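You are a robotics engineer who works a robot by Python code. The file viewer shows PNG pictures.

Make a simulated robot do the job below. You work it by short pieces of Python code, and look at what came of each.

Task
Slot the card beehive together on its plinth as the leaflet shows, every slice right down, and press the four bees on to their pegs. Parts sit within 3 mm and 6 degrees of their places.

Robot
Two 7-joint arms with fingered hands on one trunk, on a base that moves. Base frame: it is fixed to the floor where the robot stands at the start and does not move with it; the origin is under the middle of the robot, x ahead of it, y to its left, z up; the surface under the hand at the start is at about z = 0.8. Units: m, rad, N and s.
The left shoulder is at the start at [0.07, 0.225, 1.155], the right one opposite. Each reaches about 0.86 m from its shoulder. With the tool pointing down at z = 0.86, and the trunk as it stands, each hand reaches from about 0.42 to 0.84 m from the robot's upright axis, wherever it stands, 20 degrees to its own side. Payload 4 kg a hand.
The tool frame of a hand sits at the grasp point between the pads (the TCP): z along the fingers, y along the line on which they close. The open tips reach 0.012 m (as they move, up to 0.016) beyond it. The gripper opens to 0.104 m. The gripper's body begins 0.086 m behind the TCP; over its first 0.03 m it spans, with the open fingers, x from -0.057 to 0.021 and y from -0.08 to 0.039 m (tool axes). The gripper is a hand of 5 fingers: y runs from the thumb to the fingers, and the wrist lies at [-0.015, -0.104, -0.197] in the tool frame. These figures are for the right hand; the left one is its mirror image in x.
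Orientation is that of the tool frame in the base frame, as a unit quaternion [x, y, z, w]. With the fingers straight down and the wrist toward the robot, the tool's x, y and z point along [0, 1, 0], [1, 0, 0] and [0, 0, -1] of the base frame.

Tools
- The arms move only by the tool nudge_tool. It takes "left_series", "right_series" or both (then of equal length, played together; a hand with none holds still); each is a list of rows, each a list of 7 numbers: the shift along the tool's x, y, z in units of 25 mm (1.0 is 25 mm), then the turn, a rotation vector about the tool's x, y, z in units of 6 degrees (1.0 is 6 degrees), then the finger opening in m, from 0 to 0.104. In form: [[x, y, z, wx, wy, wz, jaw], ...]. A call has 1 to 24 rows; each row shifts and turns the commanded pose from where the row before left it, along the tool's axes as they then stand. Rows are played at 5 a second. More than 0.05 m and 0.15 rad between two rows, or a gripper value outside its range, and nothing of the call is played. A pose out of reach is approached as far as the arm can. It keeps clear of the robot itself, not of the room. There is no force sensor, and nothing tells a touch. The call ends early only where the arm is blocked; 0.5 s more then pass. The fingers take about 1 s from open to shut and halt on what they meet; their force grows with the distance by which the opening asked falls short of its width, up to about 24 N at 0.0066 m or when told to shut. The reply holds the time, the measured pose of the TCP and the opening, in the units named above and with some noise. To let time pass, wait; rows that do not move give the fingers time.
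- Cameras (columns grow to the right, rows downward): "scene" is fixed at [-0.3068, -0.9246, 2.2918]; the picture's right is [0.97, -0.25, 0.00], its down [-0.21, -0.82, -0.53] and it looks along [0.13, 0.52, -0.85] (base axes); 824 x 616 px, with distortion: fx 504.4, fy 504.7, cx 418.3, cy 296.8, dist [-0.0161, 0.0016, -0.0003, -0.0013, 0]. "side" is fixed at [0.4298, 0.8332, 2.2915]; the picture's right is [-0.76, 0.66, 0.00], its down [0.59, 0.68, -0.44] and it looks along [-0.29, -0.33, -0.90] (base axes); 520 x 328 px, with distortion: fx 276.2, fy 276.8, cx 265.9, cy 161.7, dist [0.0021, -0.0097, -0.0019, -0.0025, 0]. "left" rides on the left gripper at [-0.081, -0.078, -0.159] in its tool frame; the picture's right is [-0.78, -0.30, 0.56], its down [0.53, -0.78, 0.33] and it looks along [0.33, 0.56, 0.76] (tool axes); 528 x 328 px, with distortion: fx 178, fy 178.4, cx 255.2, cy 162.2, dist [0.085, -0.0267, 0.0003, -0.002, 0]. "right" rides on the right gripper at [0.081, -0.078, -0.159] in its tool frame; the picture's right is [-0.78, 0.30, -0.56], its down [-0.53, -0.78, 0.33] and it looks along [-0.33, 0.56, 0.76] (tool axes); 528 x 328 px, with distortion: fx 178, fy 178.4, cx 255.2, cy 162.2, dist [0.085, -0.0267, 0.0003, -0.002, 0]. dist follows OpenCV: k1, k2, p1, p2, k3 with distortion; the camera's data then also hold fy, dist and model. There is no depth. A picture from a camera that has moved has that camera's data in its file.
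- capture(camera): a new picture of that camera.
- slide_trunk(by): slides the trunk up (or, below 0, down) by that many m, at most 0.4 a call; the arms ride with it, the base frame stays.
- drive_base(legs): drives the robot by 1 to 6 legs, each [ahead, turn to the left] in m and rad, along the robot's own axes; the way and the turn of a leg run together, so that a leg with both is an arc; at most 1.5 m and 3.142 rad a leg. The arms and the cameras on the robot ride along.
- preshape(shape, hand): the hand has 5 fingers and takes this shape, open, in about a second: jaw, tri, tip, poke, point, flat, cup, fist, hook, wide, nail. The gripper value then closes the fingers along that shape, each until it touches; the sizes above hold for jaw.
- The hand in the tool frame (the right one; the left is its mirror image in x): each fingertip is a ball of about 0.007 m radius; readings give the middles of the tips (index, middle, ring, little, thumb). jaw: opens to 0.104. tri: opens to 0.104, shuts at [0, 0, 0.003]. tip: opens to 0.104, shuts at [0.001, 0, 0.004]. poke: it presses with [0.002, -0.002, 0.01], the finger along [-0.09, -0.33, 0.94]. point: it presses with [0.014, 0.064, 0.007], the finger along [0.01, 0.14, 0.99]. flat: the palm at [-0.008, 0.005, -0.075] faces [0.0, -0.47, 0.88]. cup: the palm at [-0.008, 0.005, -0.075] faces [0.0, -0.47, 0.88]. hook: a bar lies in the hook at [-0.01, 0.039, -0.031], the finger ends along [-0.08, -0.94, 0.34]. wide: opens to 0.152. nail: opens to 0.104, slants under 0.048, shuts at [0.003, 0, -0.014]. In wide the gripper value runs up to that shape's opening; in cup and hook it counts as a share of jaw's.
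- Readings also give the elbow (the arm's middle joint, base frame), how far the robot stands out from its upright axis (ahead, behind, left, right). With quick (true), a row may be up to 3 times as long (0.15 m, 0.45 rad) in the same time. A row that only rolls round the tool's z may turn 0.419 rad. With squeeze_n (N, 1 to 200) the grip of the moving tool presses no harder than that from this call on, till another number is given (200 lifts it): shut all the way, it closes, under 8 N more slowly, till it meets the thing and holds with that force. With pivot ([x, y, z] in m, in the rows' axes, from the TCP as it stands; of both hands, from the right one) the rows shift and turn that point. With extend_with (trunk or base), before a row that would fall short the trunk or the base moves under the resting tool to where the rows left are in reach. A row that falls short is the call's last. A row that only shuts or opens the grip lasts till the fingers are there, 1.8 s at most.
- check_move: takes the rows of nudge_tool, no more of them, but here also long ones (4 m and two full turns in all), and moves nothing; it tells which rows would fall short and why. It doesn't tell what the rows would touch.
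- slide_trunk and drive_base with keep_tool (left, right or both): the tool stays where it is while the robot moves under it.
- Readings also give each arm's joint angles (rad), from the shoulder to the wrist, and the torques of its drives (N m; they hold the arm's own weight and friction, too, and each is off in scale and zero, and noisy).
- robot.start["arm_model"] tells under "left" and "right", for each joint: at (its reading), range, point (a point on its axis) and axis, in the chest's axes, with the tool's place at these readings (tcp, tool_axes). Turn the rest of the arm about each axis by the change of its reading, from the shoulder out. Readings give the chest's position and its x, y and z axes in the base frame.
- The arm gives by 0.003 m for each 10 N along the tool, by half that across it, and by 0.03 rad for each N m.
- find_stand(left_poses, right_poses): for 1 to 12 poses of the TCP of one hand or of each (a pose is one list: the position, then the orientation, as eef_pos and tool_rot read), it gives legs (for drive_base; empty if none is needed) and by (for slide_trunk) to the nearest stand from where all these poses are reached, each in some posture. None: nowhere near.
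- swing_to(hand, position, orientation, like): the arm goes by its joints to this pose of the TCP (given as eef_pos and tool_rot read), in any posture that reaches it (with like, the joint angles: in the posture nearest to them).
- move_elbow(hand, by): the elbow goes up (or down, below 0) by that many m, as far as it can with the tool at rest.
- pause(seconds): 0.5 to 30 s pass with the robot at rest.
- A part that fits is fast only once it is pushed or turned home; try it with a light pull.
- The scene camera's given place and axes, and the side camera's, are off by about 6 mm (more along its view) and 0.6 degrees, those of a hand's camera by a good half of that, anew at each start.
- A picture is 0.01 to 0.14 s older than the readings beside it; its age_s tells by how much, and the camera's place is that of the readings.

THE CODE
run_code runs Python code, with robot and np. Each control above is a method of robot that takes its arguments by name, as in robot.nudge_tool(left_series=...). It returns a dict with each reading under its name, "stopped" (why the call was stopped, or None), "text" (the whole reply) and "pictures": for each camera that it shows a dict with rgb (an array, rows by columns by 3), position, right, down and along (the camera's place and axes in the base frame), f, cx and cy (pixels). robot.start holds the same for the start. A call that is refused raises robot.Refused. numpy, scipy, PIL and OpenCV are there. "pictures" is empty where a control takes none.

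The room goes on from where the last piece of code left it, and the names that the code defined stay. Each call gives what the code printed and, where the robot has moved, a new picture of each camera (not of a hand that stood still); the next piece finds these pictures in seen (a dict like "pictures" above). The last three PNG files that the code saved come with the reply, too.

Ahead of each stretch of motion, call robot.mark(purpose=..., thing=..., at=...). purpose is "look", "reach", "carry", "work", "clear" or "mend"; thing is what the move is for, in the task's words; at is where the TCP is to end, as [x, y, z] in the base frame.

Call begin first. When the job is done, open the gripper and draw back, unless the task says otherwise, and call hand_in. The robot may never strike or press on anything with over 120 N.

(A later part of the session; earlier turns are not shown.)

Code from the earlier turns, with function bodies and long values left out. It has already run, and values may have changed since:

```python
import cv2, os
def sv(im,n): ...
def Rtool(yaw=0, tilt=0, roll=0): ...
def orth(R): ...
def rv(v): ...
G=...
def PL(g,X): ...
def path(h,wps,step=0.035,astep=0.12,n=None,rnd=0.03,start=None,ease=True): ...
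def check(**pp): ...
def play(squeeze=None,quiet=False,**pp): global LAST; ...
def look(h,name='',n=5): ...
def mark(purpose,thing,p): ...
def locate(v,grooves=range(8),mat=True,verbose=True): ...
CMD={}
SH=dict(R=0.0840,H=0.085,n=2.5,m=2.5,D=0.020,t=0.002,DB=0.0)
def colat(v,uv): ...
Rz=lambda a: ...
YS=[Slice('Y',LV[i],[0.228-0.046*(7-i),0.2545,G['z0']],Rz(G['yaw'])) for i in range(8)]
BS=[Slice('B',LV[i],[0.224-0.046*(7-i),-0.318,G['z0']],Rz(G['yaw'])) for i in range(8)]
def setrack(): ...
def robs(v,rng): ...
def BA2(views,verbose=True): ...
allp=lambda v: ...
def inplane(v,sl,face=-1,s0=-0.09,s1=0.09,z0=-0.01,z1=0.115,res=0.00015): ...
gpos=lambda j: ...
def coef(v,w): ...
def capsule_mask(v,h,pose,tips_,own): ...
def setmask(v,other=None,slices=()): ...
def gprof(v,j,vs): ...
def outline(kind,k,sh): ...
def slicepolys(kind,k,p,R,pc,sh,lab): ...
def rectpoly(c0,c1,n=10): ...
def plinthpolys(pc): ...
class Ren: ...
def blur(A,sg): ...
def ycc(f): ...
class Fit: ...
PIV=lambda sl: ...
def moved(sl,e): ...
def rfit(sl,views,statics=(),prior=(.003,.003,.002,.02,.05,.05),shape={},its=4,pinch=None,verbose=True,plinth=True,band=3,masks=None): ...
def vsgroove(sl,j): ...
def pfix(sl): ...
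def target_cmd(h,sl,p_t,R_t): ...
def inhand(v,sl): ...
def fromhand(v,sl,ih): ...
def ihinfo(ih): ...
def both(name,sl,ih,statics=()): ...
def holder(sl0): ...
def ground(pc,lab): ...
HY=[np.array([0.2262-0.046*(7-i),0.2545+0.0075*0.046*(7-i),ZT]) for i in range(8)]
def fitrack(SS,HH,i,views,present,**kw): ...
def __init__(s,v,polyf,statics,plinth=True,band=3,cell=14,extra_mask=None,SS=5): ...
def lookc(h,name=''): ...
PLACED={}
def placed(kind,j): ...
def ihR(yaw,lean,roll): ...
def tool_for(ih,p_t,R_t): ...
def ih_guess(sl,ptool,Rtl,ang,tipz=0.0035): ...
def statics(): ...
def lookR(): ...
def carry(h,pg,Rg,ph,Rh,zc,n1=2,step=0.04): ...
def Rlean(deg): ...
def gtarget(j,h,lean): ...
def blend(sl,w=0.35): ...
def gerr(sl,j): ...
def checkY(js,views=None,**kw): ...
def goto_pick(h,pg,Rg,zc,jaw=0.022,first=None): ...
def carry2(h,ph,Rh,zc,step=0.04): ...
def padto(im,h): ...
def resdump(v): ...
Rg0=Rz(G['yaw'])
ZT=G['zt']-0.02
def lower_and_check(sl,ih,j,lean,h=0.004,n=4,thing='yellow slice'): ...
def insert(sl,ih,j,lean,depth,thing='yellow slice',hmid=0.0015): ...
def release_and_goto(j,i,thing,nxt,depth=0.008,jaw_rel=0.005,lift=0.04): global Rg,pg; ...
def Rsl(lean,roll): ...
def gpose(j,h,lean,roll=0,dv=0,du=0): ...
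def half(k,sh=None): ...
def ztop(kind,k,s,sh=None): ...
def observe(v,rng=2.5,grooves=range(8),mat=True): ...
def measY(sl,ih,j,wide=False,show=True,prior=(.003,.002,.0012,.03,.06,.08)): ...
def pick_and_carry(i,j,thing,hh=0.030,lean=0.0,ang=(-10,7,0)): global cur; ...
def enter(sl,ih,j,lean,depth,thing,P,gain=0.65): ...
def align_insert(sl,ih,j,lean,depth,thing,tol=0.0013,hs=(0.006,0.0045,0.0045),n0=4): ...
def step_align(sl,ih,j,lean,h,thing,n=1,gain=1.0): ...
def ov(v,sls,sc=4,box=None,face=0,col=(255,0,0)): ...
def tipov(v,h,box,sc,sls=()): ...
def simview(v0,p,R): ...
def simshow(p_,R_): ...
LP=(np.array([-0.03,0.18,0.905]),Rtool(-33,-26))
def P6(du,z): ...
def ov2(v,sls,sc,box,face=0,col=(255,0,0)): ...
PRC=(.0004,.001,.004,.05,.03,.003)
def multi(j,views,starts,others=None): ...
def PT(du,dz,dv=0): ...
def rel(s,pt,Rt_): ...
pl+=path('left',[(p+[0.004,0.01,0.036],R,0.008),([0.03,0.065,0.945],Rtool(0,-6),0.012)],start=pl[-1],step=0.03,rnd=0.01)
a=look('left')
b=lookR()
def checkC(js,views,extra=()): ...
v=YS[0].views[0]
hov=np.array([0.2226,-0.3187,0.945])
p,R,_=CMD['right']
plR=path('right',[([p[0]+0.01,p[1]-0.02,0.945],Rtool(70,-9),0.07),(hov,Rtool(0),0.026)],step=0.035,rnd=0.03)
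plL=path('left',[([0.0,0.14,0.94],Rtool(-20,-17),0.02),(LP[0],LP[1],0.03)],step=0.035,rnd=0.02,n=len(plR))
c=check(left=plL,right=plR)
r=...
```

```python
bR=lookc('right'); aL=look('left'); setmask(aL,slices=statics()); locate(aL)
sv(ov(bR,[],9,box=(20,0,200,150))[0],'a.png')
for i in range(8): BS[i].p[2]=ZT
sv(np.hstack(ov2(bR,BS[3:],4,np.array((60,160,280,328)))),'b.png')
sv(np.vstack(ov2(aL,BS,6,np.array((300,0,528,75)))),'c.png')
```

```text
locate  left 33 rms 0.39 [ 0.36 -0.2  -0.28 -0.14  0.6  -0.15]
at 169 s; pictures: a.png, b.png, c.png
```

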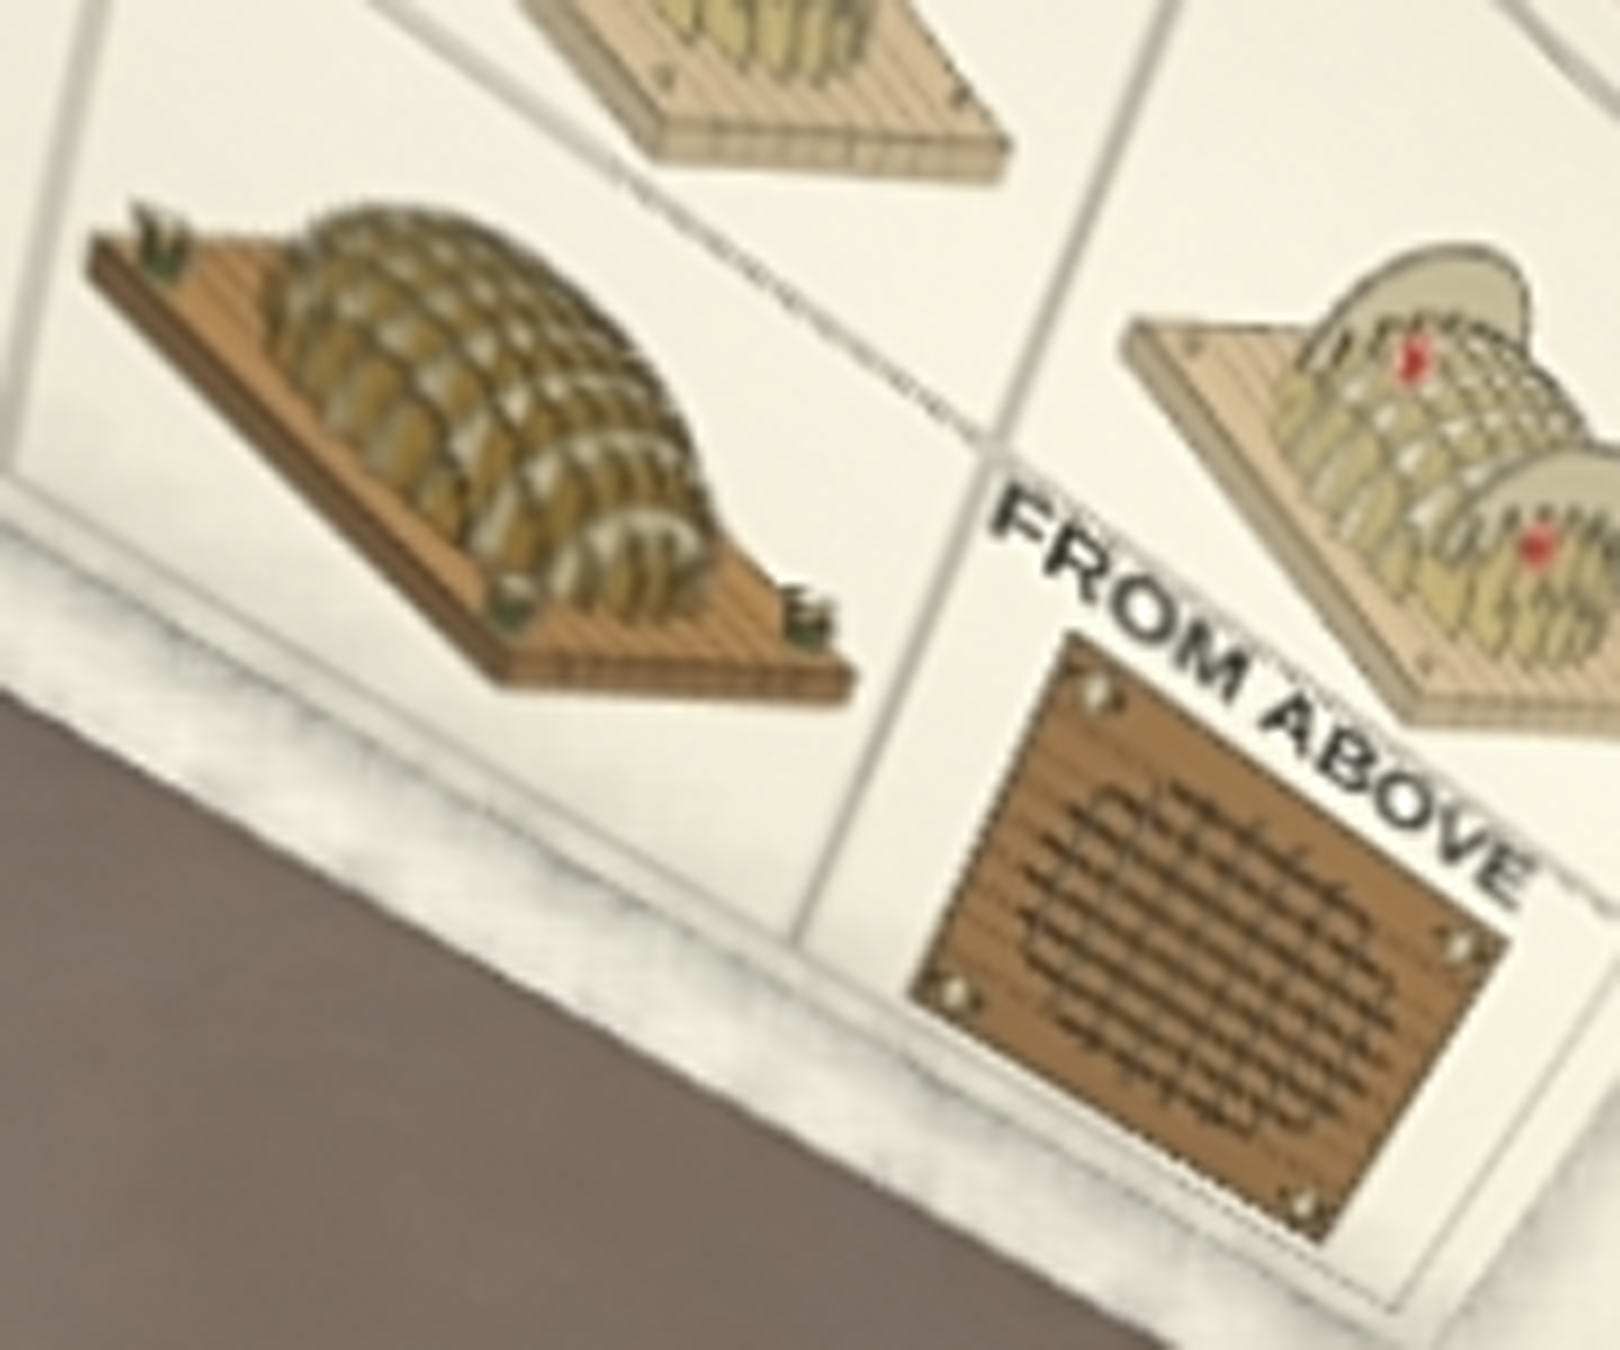

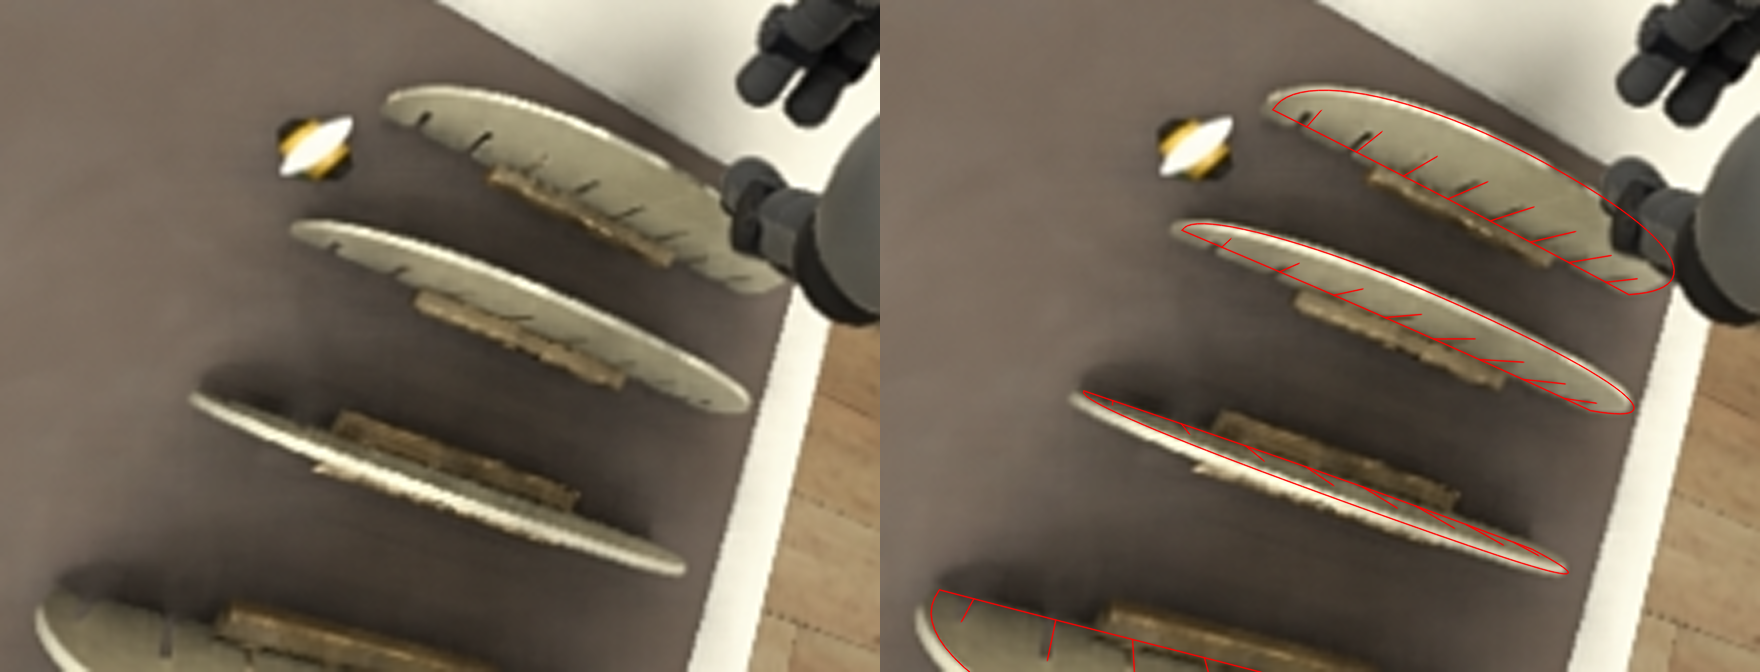

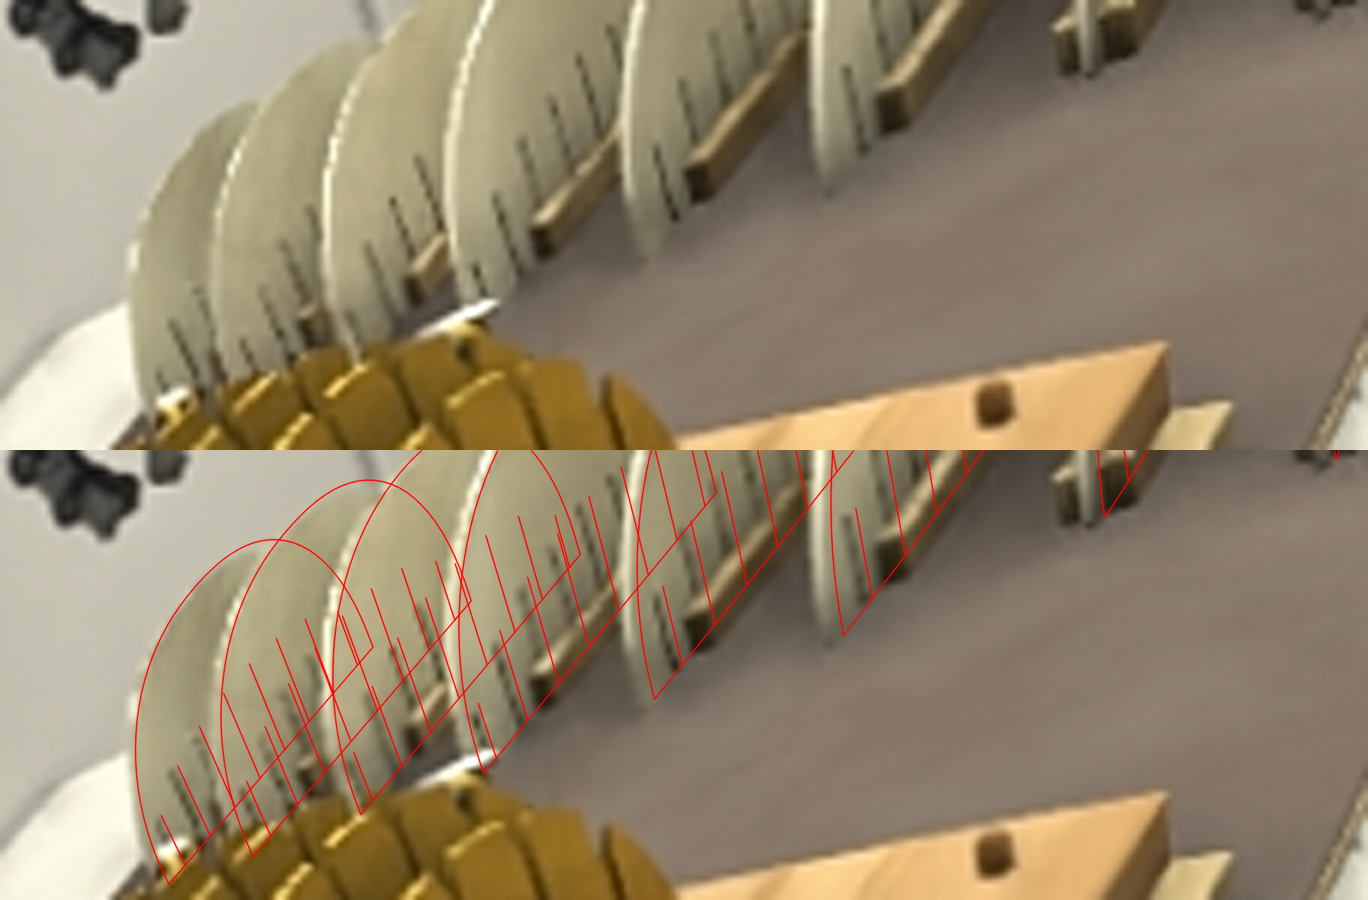

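```python
SH['wfB']=0.0035; SH['fdB']=0.005
print(type(HY[0]),HY[0])
for i in range(8): BS[i].p=BS[i].p+[0,0.003,0]; BS[i].R=Rz(G['yaw'])
HB=[BS[i].p.copy() for i in range(8)]
def fitB(i,views,present,shape={},**kw):
    st=[ground]+[holder(HB[j]) for j in range(max(0,i-2),min(8,i+3))]+[BS[j] for j in present if j!=i and abs(j-i)<=2]
    F=rfit(BS[i],views,st,prior=(.002,.003,.0006,.002,.02,.01),plinth=False,its=7,shape=shape,**kw)
    HB[i]=np.array([BS[i].p[0],BS[i].p[1],ZT]); print(i,'   top',crownp(BS[i])); return F
def crownp(s): return s.p+s.R@np.array([0,0,float(ztop(s.kind,s.k,0))])
ims=[]
for rep in range(2):
    ims=[]
    for i in(7,6,5):
        F=fitB(i,[bR],range(8),coarse=3 if rep==0 else 0); ims.append(padto(F[0].show(4),900))
sv(np.hstack(ims),'a.png')
```

```text
<class 'numpy.ndarray'> [-0.0958  0.2569  0.8089]
p [ 226.  -317.7  808.3] yaw -0.33 lean -2.55 roll -0.01 [(12.9, 2094)] its 10 last [ 0.07 -0.08 -0.1  -0.75  0.01  0.8 ] sd [0.07 0.14 0.27 1.78 1.44 1.18] {}
7    top [ 0.2222 -0.3177  0.8949]
p [ 176.7 -315.5  810.1] yaw -0.23 lean -0.56 roll -0.11 [(12.1, 2075)] its 10 last [-0.04 -0.02 -0.09 -0.01  1.21 -0.35] sd [0.03 0.1  0.16 1.36 0.76 0.45] {}
6    top [ 0.1758 -0.3154  0.8968]
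p [ 129.3 -315.   808.5] yaw -0.40 lean 0.41 roll 0.01 [(15.5, 1801)] its 10 last [ 0.   -0.1  -0.04 -0.42 -0.36  0.14] sd [0.02 0.07 0.14 1.26 0.6  0.31] {}
5    top [ 0.1299 -0.315   0.8918]
p [ 224.7 -317.3  808. ] yaw -0.36 lean -1.60 roll 0.08 [(11.6, 2123)] its 7 last [-0.01 -0.01 -0.26  0.95  1.43 -0.61] sd [0.07 0.12 0.23 1.66 1.33 1.06] {}
7    top [ 0.2223 -0.3174  0.8947]
p [ 176.3 -315.7  809.4] yaw -0.31 lean -0.20 roll -0.17 [(11.0, 2090)] its 7 last [ 0.   -0.03 -0.03 -0.37  0.16 -0.15] sd [0.03 0.09 0.16 1.42 0.8  0.44] {}
6    top [ 0.176  -0.3155  0.8961]
p [ 129.3 -315.3  808. ] yaw -0.41 lean 0.38 roll -0.04 [(13.8, 1798)] its 6 last [-0.01 -0.05 -0.01  0.3   0.34  0.1 ] sd [0.02 0.08 0.14 1.37 0.62 0.31] {}
5    top [ 0.1299 -0.3153  0.8914]
at 169 s; pictures: a.png
```

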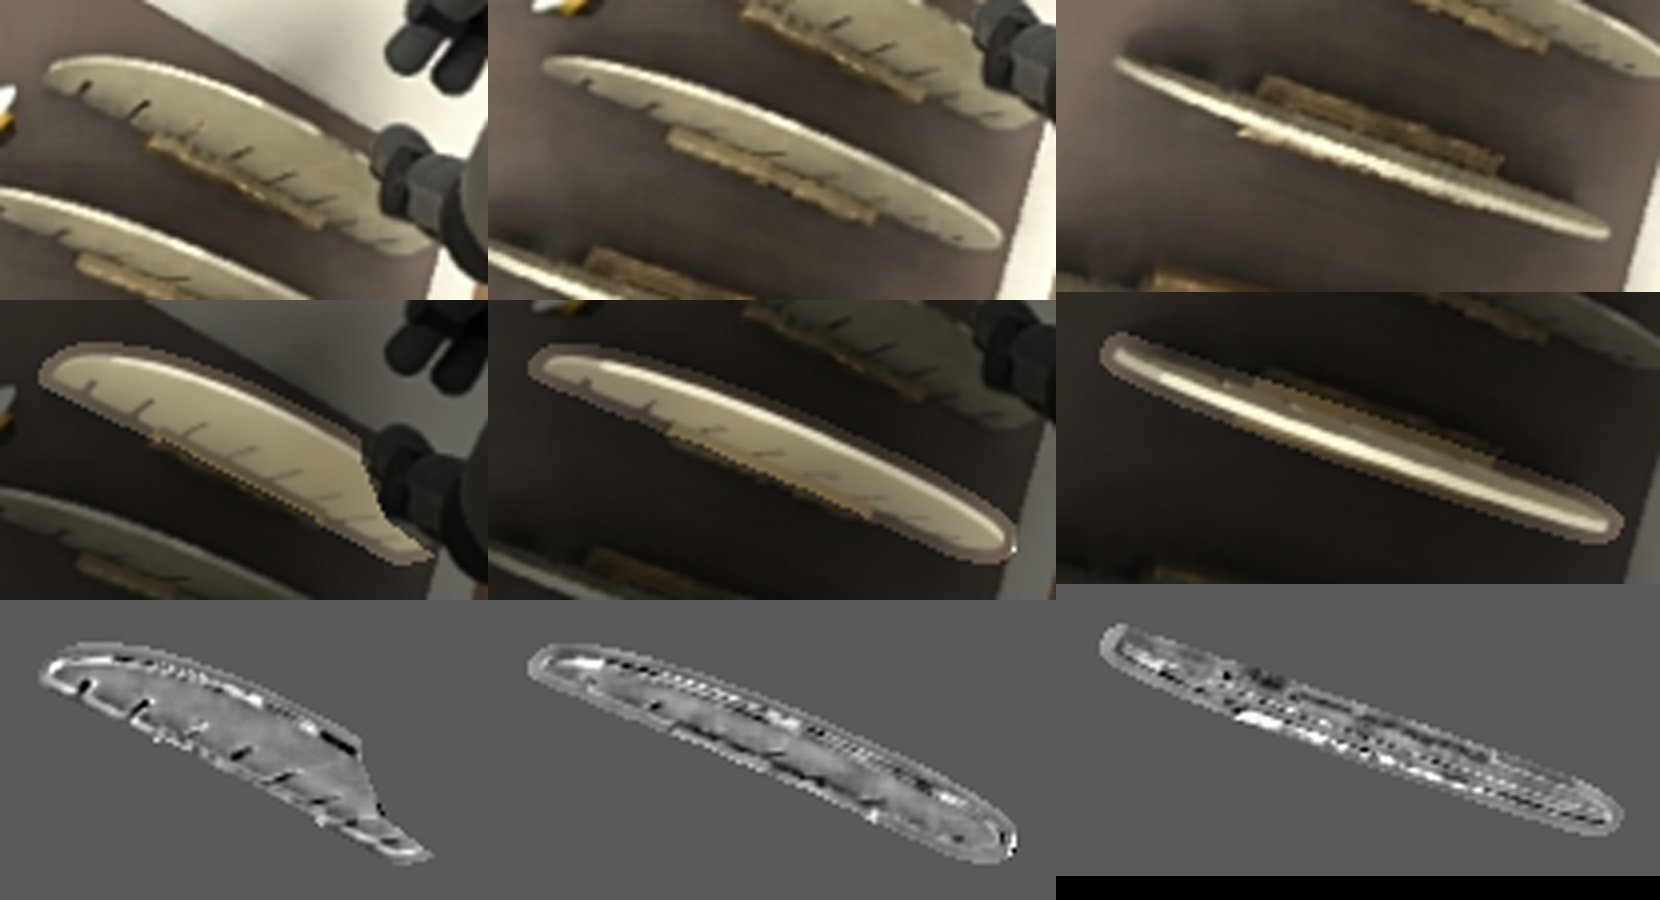

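```python
def bpos(j): return PL(G,np.array([0,(j-3.5)*G['p'],0]))
def RB(lean=0,roll=0,yaw=0): return Rg0@Rz(np.pi/2+np.radians(yaw))@rv([0,np.radians(lean),0])@rv([np.radians(roll),0,0])
def berr(sl,j,pr=True):
    L=half(sl.k); E=(sl.p+np.array([[0,L,0],[0,0,0],[0,-L,0]])@sl.R.T-bpos(j))@Rg0; T=(crownp(sl)-bpos(j))@Rg0
    if pr: print('B%d bottom: du %.2f  dv(near,mid,far) %s  h %s | crown du %.2f dv %.2f h %.1f'%(j,E[1,0]*1e3,np.round(E[:,1]*1e3,2),np.round(E[:,2]*1e3,1),T[0]*1e3,T[1]*1e3,T[2]*1e3))
    return E,T
for i,vv in((7,-0.3161),(6,-0.3157),(5,-0.3153)): BS[i].p[1]=vv; BS[i].p[2]=ZT; BS[i].p[0]=crownp(BS[i])[0]; BS[i].R=Rz(G['yaw'])
for i in range(5): BS[i].p=np.array([0.1299-0.0461*(5-i),-0.3153+0.00035*(5-i),ZT])
HB=[s.p.copy() for s in BS]
i=7; j=4; cr=crownp(BS[i]); print(cr)
pg=np.array([cr[0]-0.001,cr[1],cr[2]-0.007]); Rg=Rtool(-0.4)
mark('reach','largest beige slice',pg); r=play(right=path('right',[(pg,Rg,0.022)],n=3))
v=lookc('right'); F=fitB(7,[v],range(8)); sv(F[0].show(5),'a.png'); print(v.tool()[0],r['right_fingertips'])
```

```text
[ 0.2223 -0.3161  0.8953]
t 171.0 stopped None
right [ 0.2214 -0.3177  0.8884] yaw -0.59 tilt -0.13 roll -0.22 gap 0.0233 q [ 1.28  0.62 -1.14  0.84  1.09 -0.97  0.21] tq [28.19, 1.89, 4.09, 2.15, 0.0, 0.62, -0.04]
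   err mm [ 0.1 -1.6  0.1] deg [-0.22 -0.13 -0.19]
p [ 222.2 -315.9  809. ] yaw -0.18 lean -0.50 roll -0.07 [(11.5, 2674)] its 7 last [-0.08  0.04  0.1  -0.94 -0.82 -1.15] sd [0.1  0.09 0.22 1.5  1.86 1.34] {}
7    top [ 0.2214 -0.3158  0.8957]
[ 0.2213 -0.3167  0.8883] [[0.0087, 0.0178, 0.0045], [-0.009, 0.0184, 0.0046], [-0.0256, -0.0067, -0.0552], [-0.0363, -0.0081, -0.0621], [0.0002, -0.0188, 0.0024]]
at 171 s; pictures: scene, right, side, a.png
```

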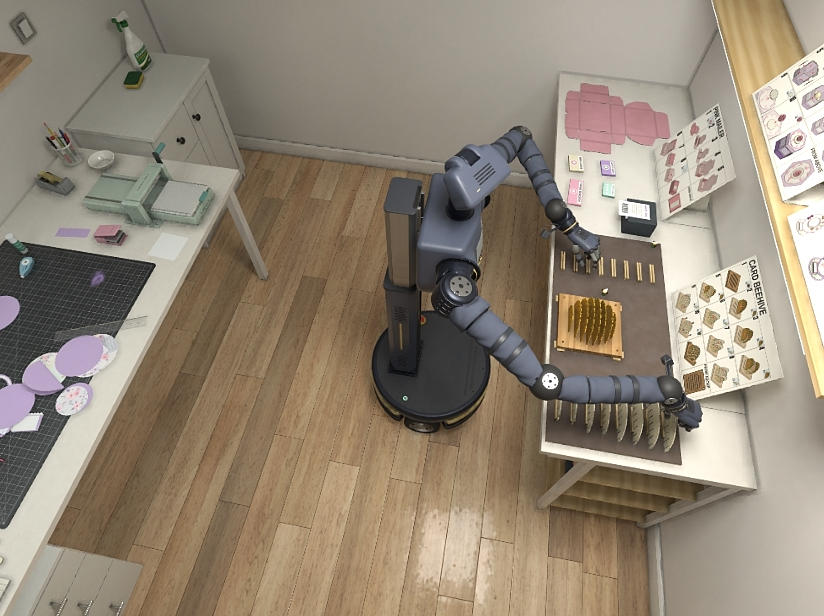

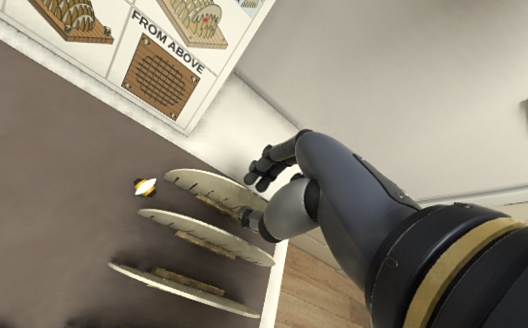

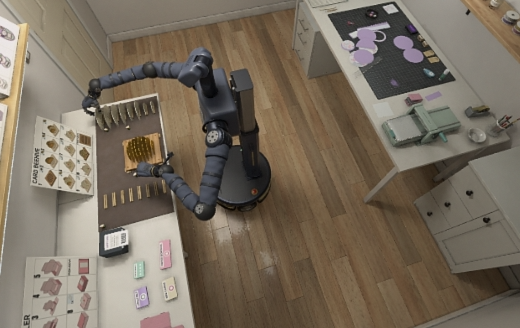

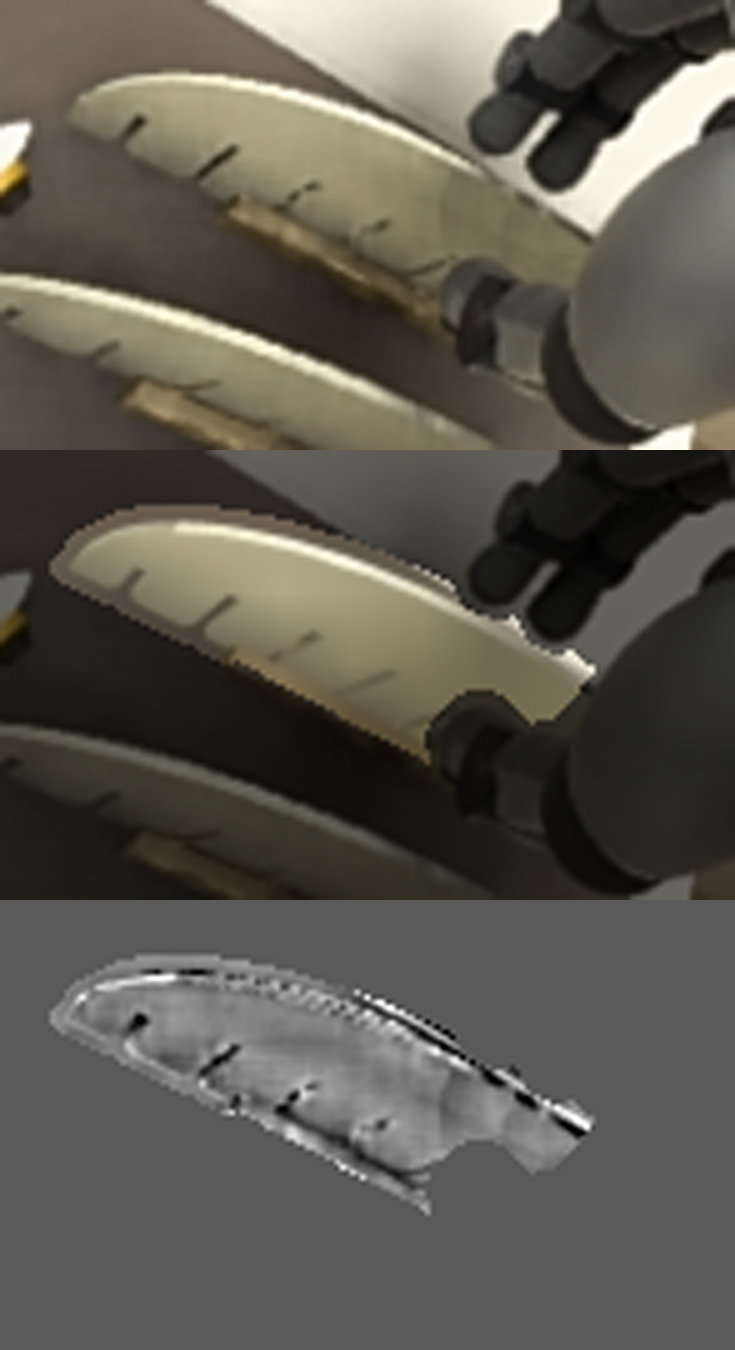

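```python
bLeaf2=v
def measB(sl,ih,j,wide=False,show=True,prior=(.003,.003,.002,.03,.05,.06),shape={},extra=()):
    a=look('right'); b=look('left'); fromhand(a,sl,ih)
    for v in(a,b): setmask(v,slices=[sl]+statics()); locate(v)
    fromhand(a,sl,ih); print('pred',end=' '); berr(sl,j); sl.pred=ref=(sl.p.copy(),sl.R.copy())
    if wide:
        rfit(sl,[a,b],statics(),prior=prior,its=0,coarse=4,xbs=(3,2),ref=ref,verbose=False)
        rfit(sl,[a,b],statics(),prior=prior,its=4,coarse=4,xbs=(1.4,0.9),ref=ref,verbose=False)
        for v in(a,b): setmask(v,slices=[sl]+statics()); locate(v,verbose=False)
    F=rfit(sl,[a,b],statics(),prior=prior,its=8,coarse=0,ref=ref,shape=shape); berr(sl,j); ih=inhand(a,sl); print(ihinfo(ih))
    if show: sv(np.hstack([padto(F[0].show(3),1100),padto(F[1].show(3),1100)]),'a.png')
    sl.views=(a,b); return ih
r=play(right=[(pg,Rg,0.0)],quiet=True); print(r['right_fingertips'])
cur=BS[7]; j=4
ih=ih_guess(cur,pg,Rg,(0,2.5,0)); print(ihinfo(ih))
ph,Rh=tool_for(ih,bpos(j)+[0,0,0.099],RB()); print(ph)
pl=carry('right',pg,Rg,ph,Rh,ph[2]+0.006)
for q in pl: print(np.round(q[0],3),round(np.degrees(np.arctan2(q[1][1,1],q[1][0,1]))))
c=check(right=pl)
```

```text
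[[0.0082, 0.0039, 0.0038], [-0.0093, 0.0037, 0.003], [-0.0249, -0.0062, -0.0569], [-0.0355, -0.008, -0.063], [-0.0002, -0.0096, 0.0029]]
inhand p [ 0.3 -3.3 79.3] yaw 0.00 lean 2.50 roll 0.00
[-0.0023  0.0066  1.007 ]
[ 0.221 -0.316  0.896] 0
[ 0.221 -0.316  0.904] 0
[ 0.221 -0.316  0.923] 0
[ 0.221 -0.316  0.953] 0
[ 0.221 -0.316  0.988] 0
[ 0.216 -0.308  1.012] 1
[ 0.201 -0.287  1.013] 8
[ 0.186 -0.266  1.013] 14
[ 0.171 -0.244  1.013] 20
[ 0.156 -0.222  1.013] 26
[ 0.141 -0.2    1.013] 32
[ 0.126 -0.178  1.013] 38
[ 0.11  -0.156  1.013] 44
[ 0.095 -0.134  1.013] 50
[ 0.08  -0.112  1.013] 56
[ 0.065 -0.09   1.013] 63
[ 0.05  -0.068  1.013] 69
[ 0.034 -0.047  1.013] 75
[ 0.02  -0.026  1.013] 81
[ 0.009 -0.009  1.013] 85
[0.001 0.002 1.012] 88
[-0.002  0.007  1.007] 90
every row is in reach
right fingertips at the last pose, as now bent (base frame): [[0.466, -0.238, 1.003], [0.482, -0.244, 1.004], [0.491, -0.263, 1.063], [0.501, -0.269, 1.069], [0.468, -0.253, 1.003]]
at 173 s; pictures: scene, right, side
```

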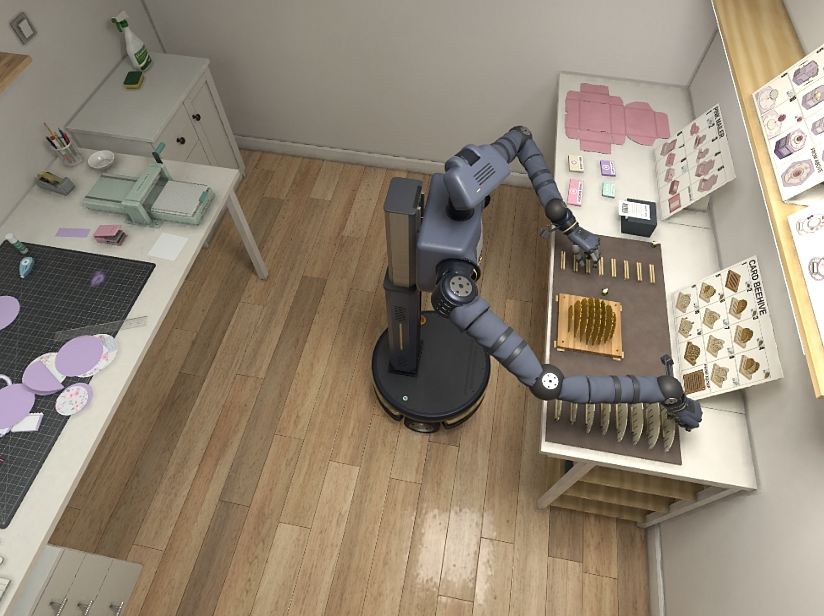

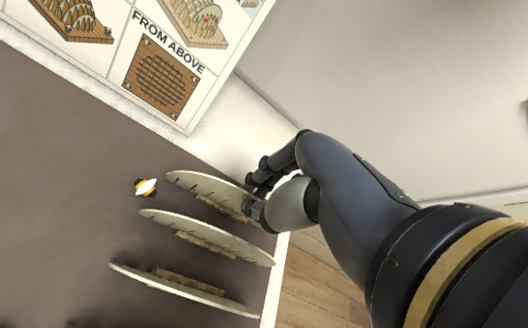

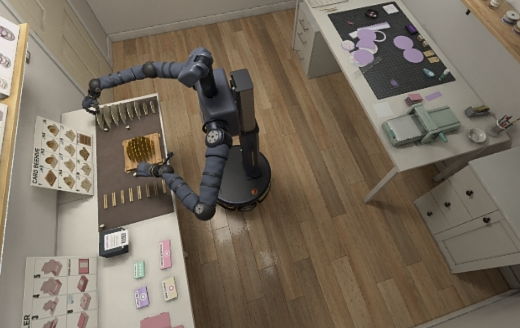

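```python
ih=(ih[0]+[0,-0.0029,0],ih[1]); ph,Rh=tool_for(ih,bpos(j)+[0,0,0.099],RB())
mark('carry','largest beige slice',ph)
r=play(right=carry('right',pg,Rg,ph,Rh,ph[2]+0.006)); print(r['right_fingertips'])
ih=measB(cur,ih,j,wide=True)
```

```text
t 177.6 stopped None
right [-0.0036  0.0095  1.0064] yaw 89.15 tilt -2.43 roll 0.18 gap 0.0 q [ 1.3   0.5  -1.04  1.56  1.69 -1.37 -0.57] tq [24.16, -0.2, 5.03, 1.43, 0.67, 0.61, -0.07]
   err mm [-1.3  0.  -0.7] deg [-0.07  0.18 -0.4 ]
[[0.0097, 0.0035, 0.0041], [-0.009, 0.0031, 0.002], [-0.0246, -0.0053, -0.0669], [-0.0374, -0.0065, -0.0711], [-0.0006, -0.0088, 0.002]]
locate  right 67 rms 0.41 [ 0.66  1.01 -0.02  0.87 -0.79  0.3 ]
locate  left 33 rms 0.35 [ 0.55  0.12 -0.62  0.67  0.32  0.21]
pred B4 bottom: du -0.85  dv(near,mid,far) [0.99 0.62 0.25]  h [98.9 98.6 98.4] | crown du -0.62 dv 0.62 h 185.3
p [ -1.6   6.  925.5] yaw 89.89 lean 2.13 roll -1.16 [(7.7, 2899), (13.3, 8271)] its 6 last [-0.    0.02  0.03 -0.48 -0.14  0.04] sd [0.02 0.03 0.05 0.94 0.66 0.46] {}
B4 bottom: du 0.97  dv(near,mid,far) [-1.28 -0.73 -0.19]  h [95.2 96.9 98.6] | crown du -0.81 dv 2.47 h 183.5
inhand p [-1.6 -7.6 80.9] yaw 0.59 lean 4.63 roll -1.29
at 178 s; pictures: scene, right, side, a.png
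```

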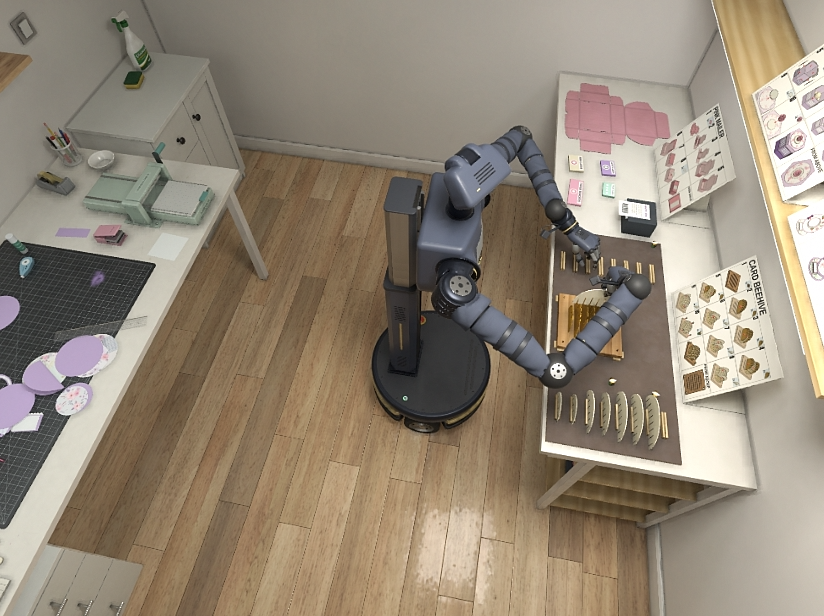

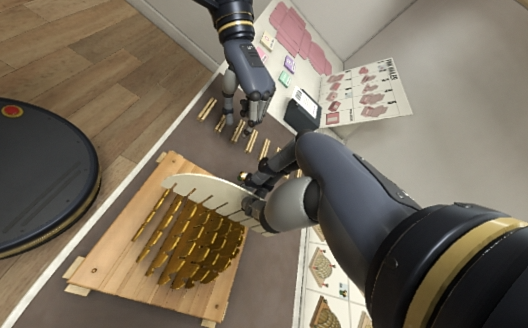

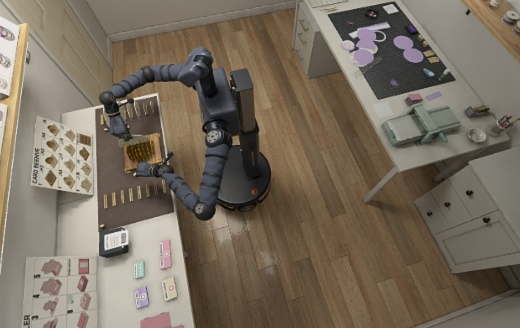

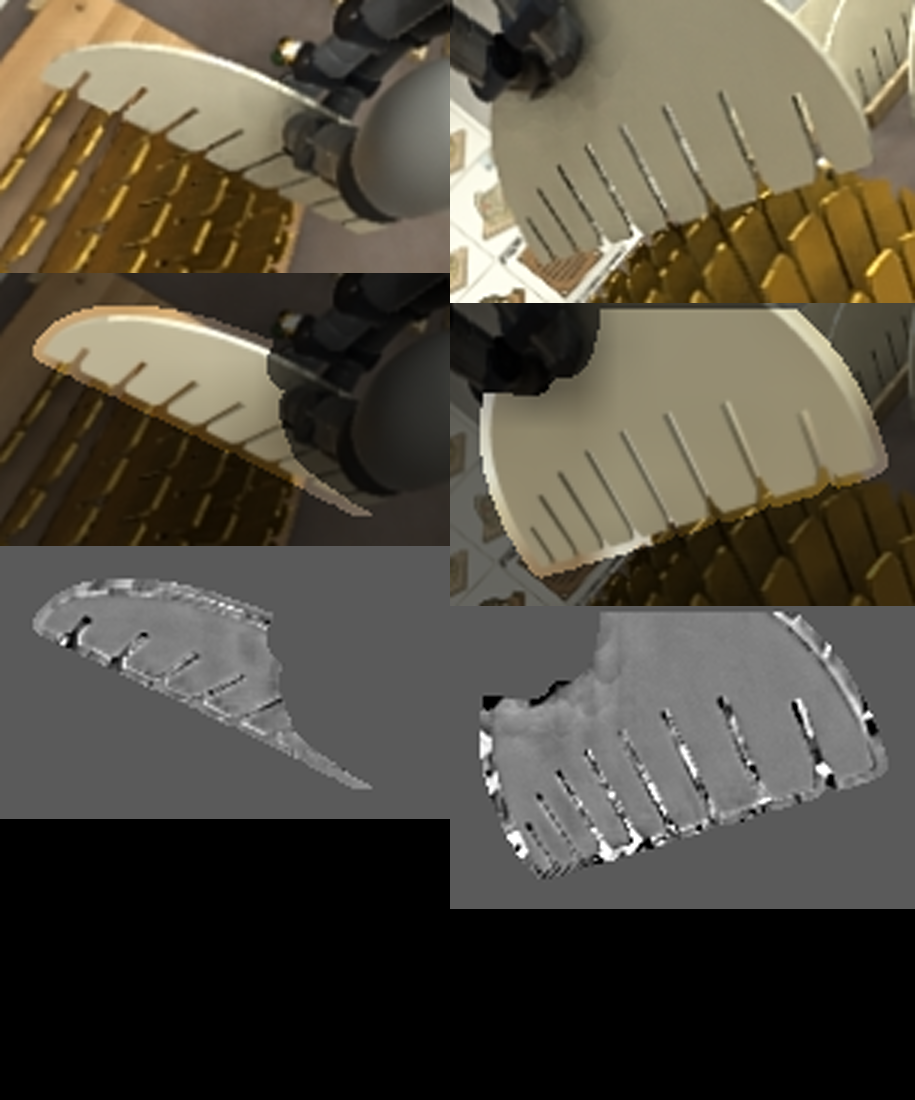

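```python
a,b=cur.views
F=rfit(cur,[a,b],statics(),prior=(.003,.003,.002,.03,.05,.06),its=8,ref=cur.pred,shape={'wfB':.001,'fdB':.002,'DB':.002}); berr(cur,j); ih=inhand(a,cur); print(ihinfo(ih))
sv(np.vstack(ov2(b,[cur],7,np.array((290,0,460,115)))),'b.png'); sv(np.vstack(ov2(a,[cur],7,np.array((150,150,300,260)))),'a.png')
```

```text
p [ -1.6   6.  925.4] yaw 89.88 lean 2.04 roll -1.09 [(7.4, 2915), (13.2, 8297)] its 8 last [ 0.01  0.03  0.04 -0.78  0.04  0.38] sd [0.03 0.03 0.05 0.9  0.72 0.45] {'wfB': '3.54+-0.10', 'fdB': '5.04+-0.13', 'DB': '0.55+-0.07'}
B4 bottom: du 1.00  dv(near,mid,far) [-1.28 -0.76 -0.24]  h [95.2 96.7 98.3] | crown du -0.68 dv 2.34 h 183.9
inhand p [-1.6 -7.7 81.1] yaw 0.58 lean 4.55 roll -1.22
at 178 s; pictures: b.png, a.png
```

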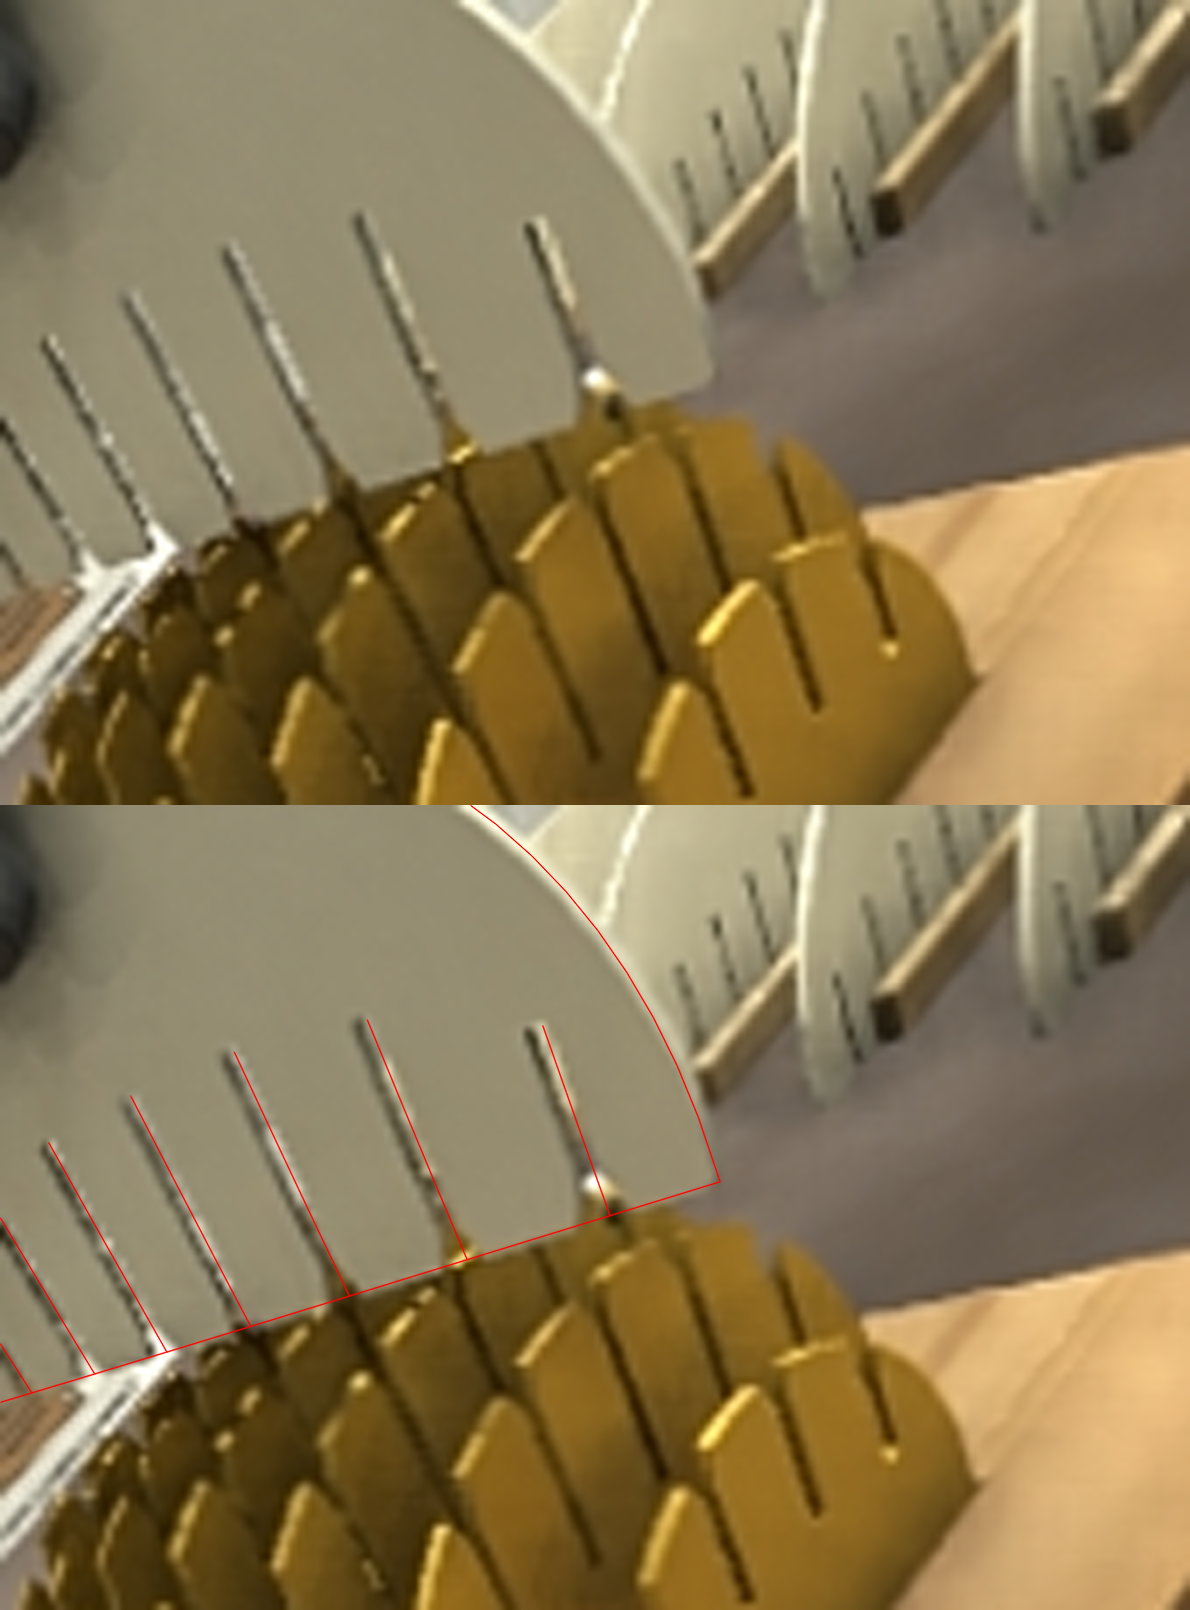

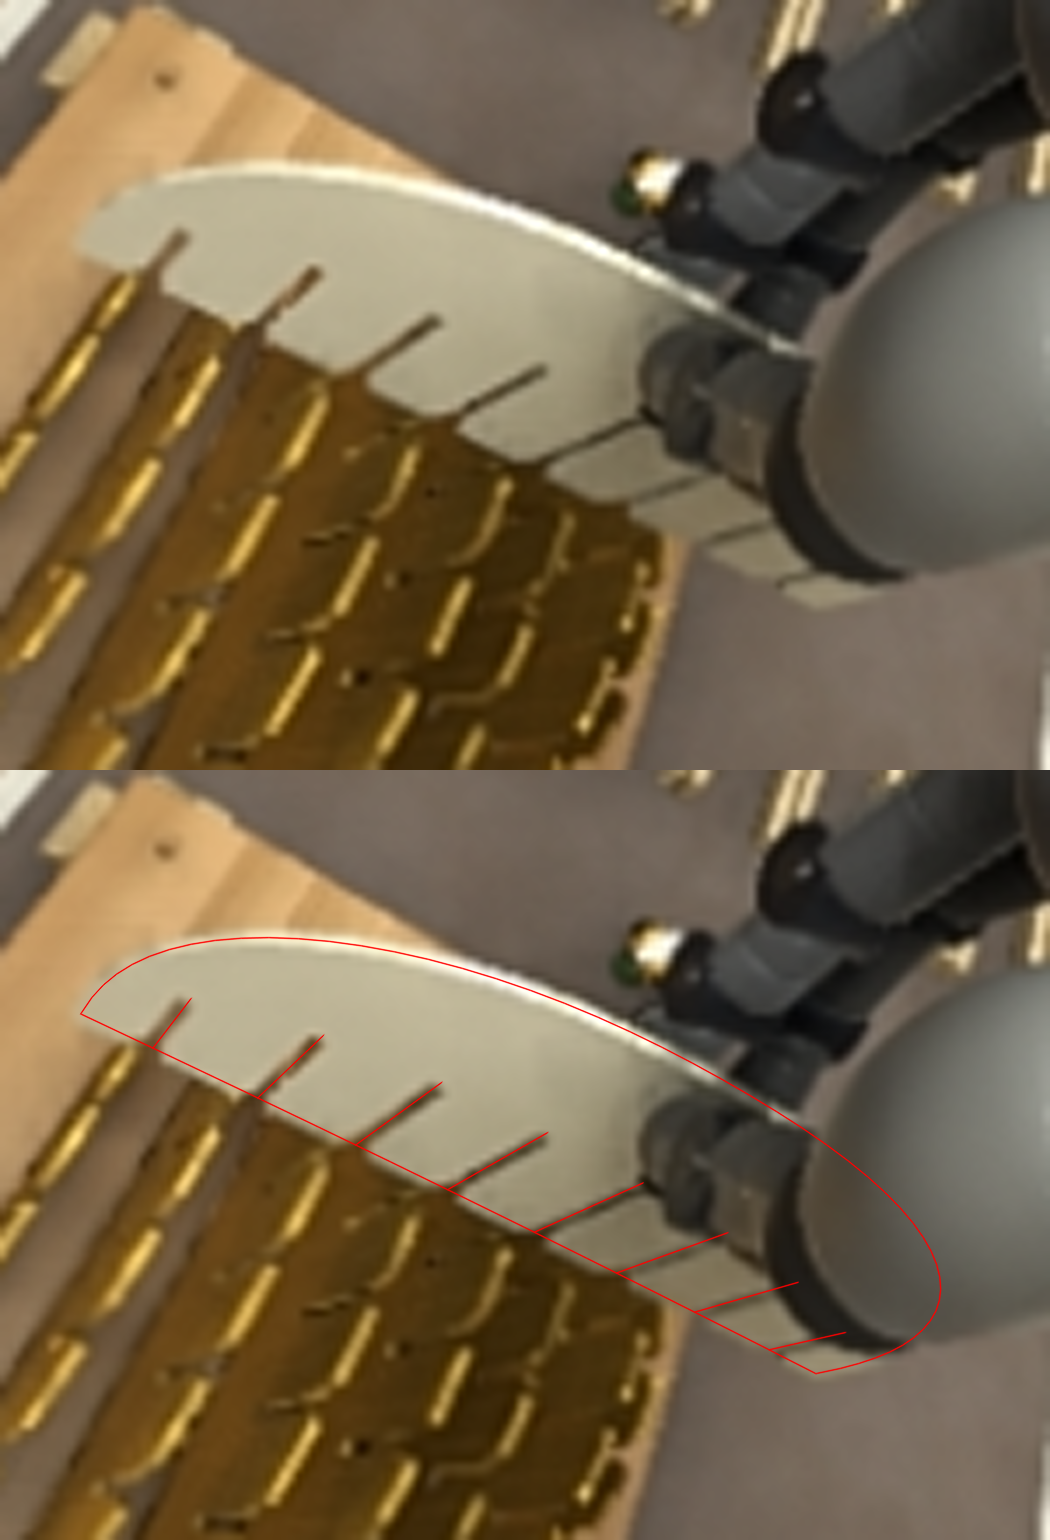

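```python
def cmdB(sl,ih,pt,Rt_,w=0.5):
    T0=tool_for(ih,pt,Rt_); T1=target_cmd('right',sl,pt,Rt_)
    return ((1-w)*T0[0]+w*T1[0],orth((1-w)*T0[1]+w*T1[1]),0.0)
def tgtB(j,h,du=0.0002,dv=0,lean=0): return bpos(j)+Rg0@np.array([du,dv,h]),RB(lean)
pl=[cmdB(cur,ih,*tgtB(j,h)) for h in(0.094,0.089,0.083,0.074,0.062,0.053)]
for q in pl: print(np.round(q[0],4))
mark('work','largest beige slice',pl[-1][0]); r=play(right=pl); print(r['right_fingertips'])
ih=measB(cur,ih,j)
```

```text
[-0.0019  0.0076  1.0043]
[-0.0019  0.0076  0.9993]
[-0.0019  0.0076  0.9933]
[-0.0019  0.0076  0.9843]
[-0.0019  0.0076  0.9723]
[-0.0019  0.0076  0.9633]
t 179.2 stopped None
right [-0.0026  0.0077  0.9626] yaw 89.34 tilt -4.26 roll 0.93 gap 0.0 q [ 1.23  0.52 -1.07  1.56  1.69 -1.3  -0.63] tq [24.39, 1.08, 5.11, 2.31, 0.71, 0.64, 0.05]
   err mm [-0.7  0.1 -0.7] deg [-0.28 -0.25  0.31]
[[0.0097, 0.0035, 0.0041], [-0.009, 0.0031, 0.002], [-0.0246, -0.0053, -0.0669], [-0.0374, -0.0065, -0.0711], [-0.0006, -0.0088, 0.002]]
locate  right 64 rms 0.50 [ 0.42  0.68  0.35  0.27  0.05 -0.33]
locate  left 31 rms 0.31 [ 0.53  0.16 -0.58  0.74  0.27  0.15]
pred B4 bottom: du 0.80  dv(near,mid,far) [-0.52  0.09  0.69]  h [52.2 52.7 53.2] | crown du 0.24 dv 0.41 h 140.0
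p [ -1.6   6.7 882.2] yaw 89.89 lean -0.03 roll -0.22 [(10.6, 2802), (14.0, 6254)] its 4 last [ 0.   -0.01  0.05  0.21 -0.65 -0.03] sd [0.04 0.05 0.04 1.28 0.84 0.64] {}
B4 bottom: du 0.97  dv(near,mid,far) [-0.5  -0.02  0.46]  h [53.2 53.5 53.9] | crown du 0.64 dv -0.07 h 140.8
inhand p [-1.8 -7.7 80.3] yaw 0.50 lean 4.30 roll -1.08
at 179 s; pictures: scene, right, side, a.png
```

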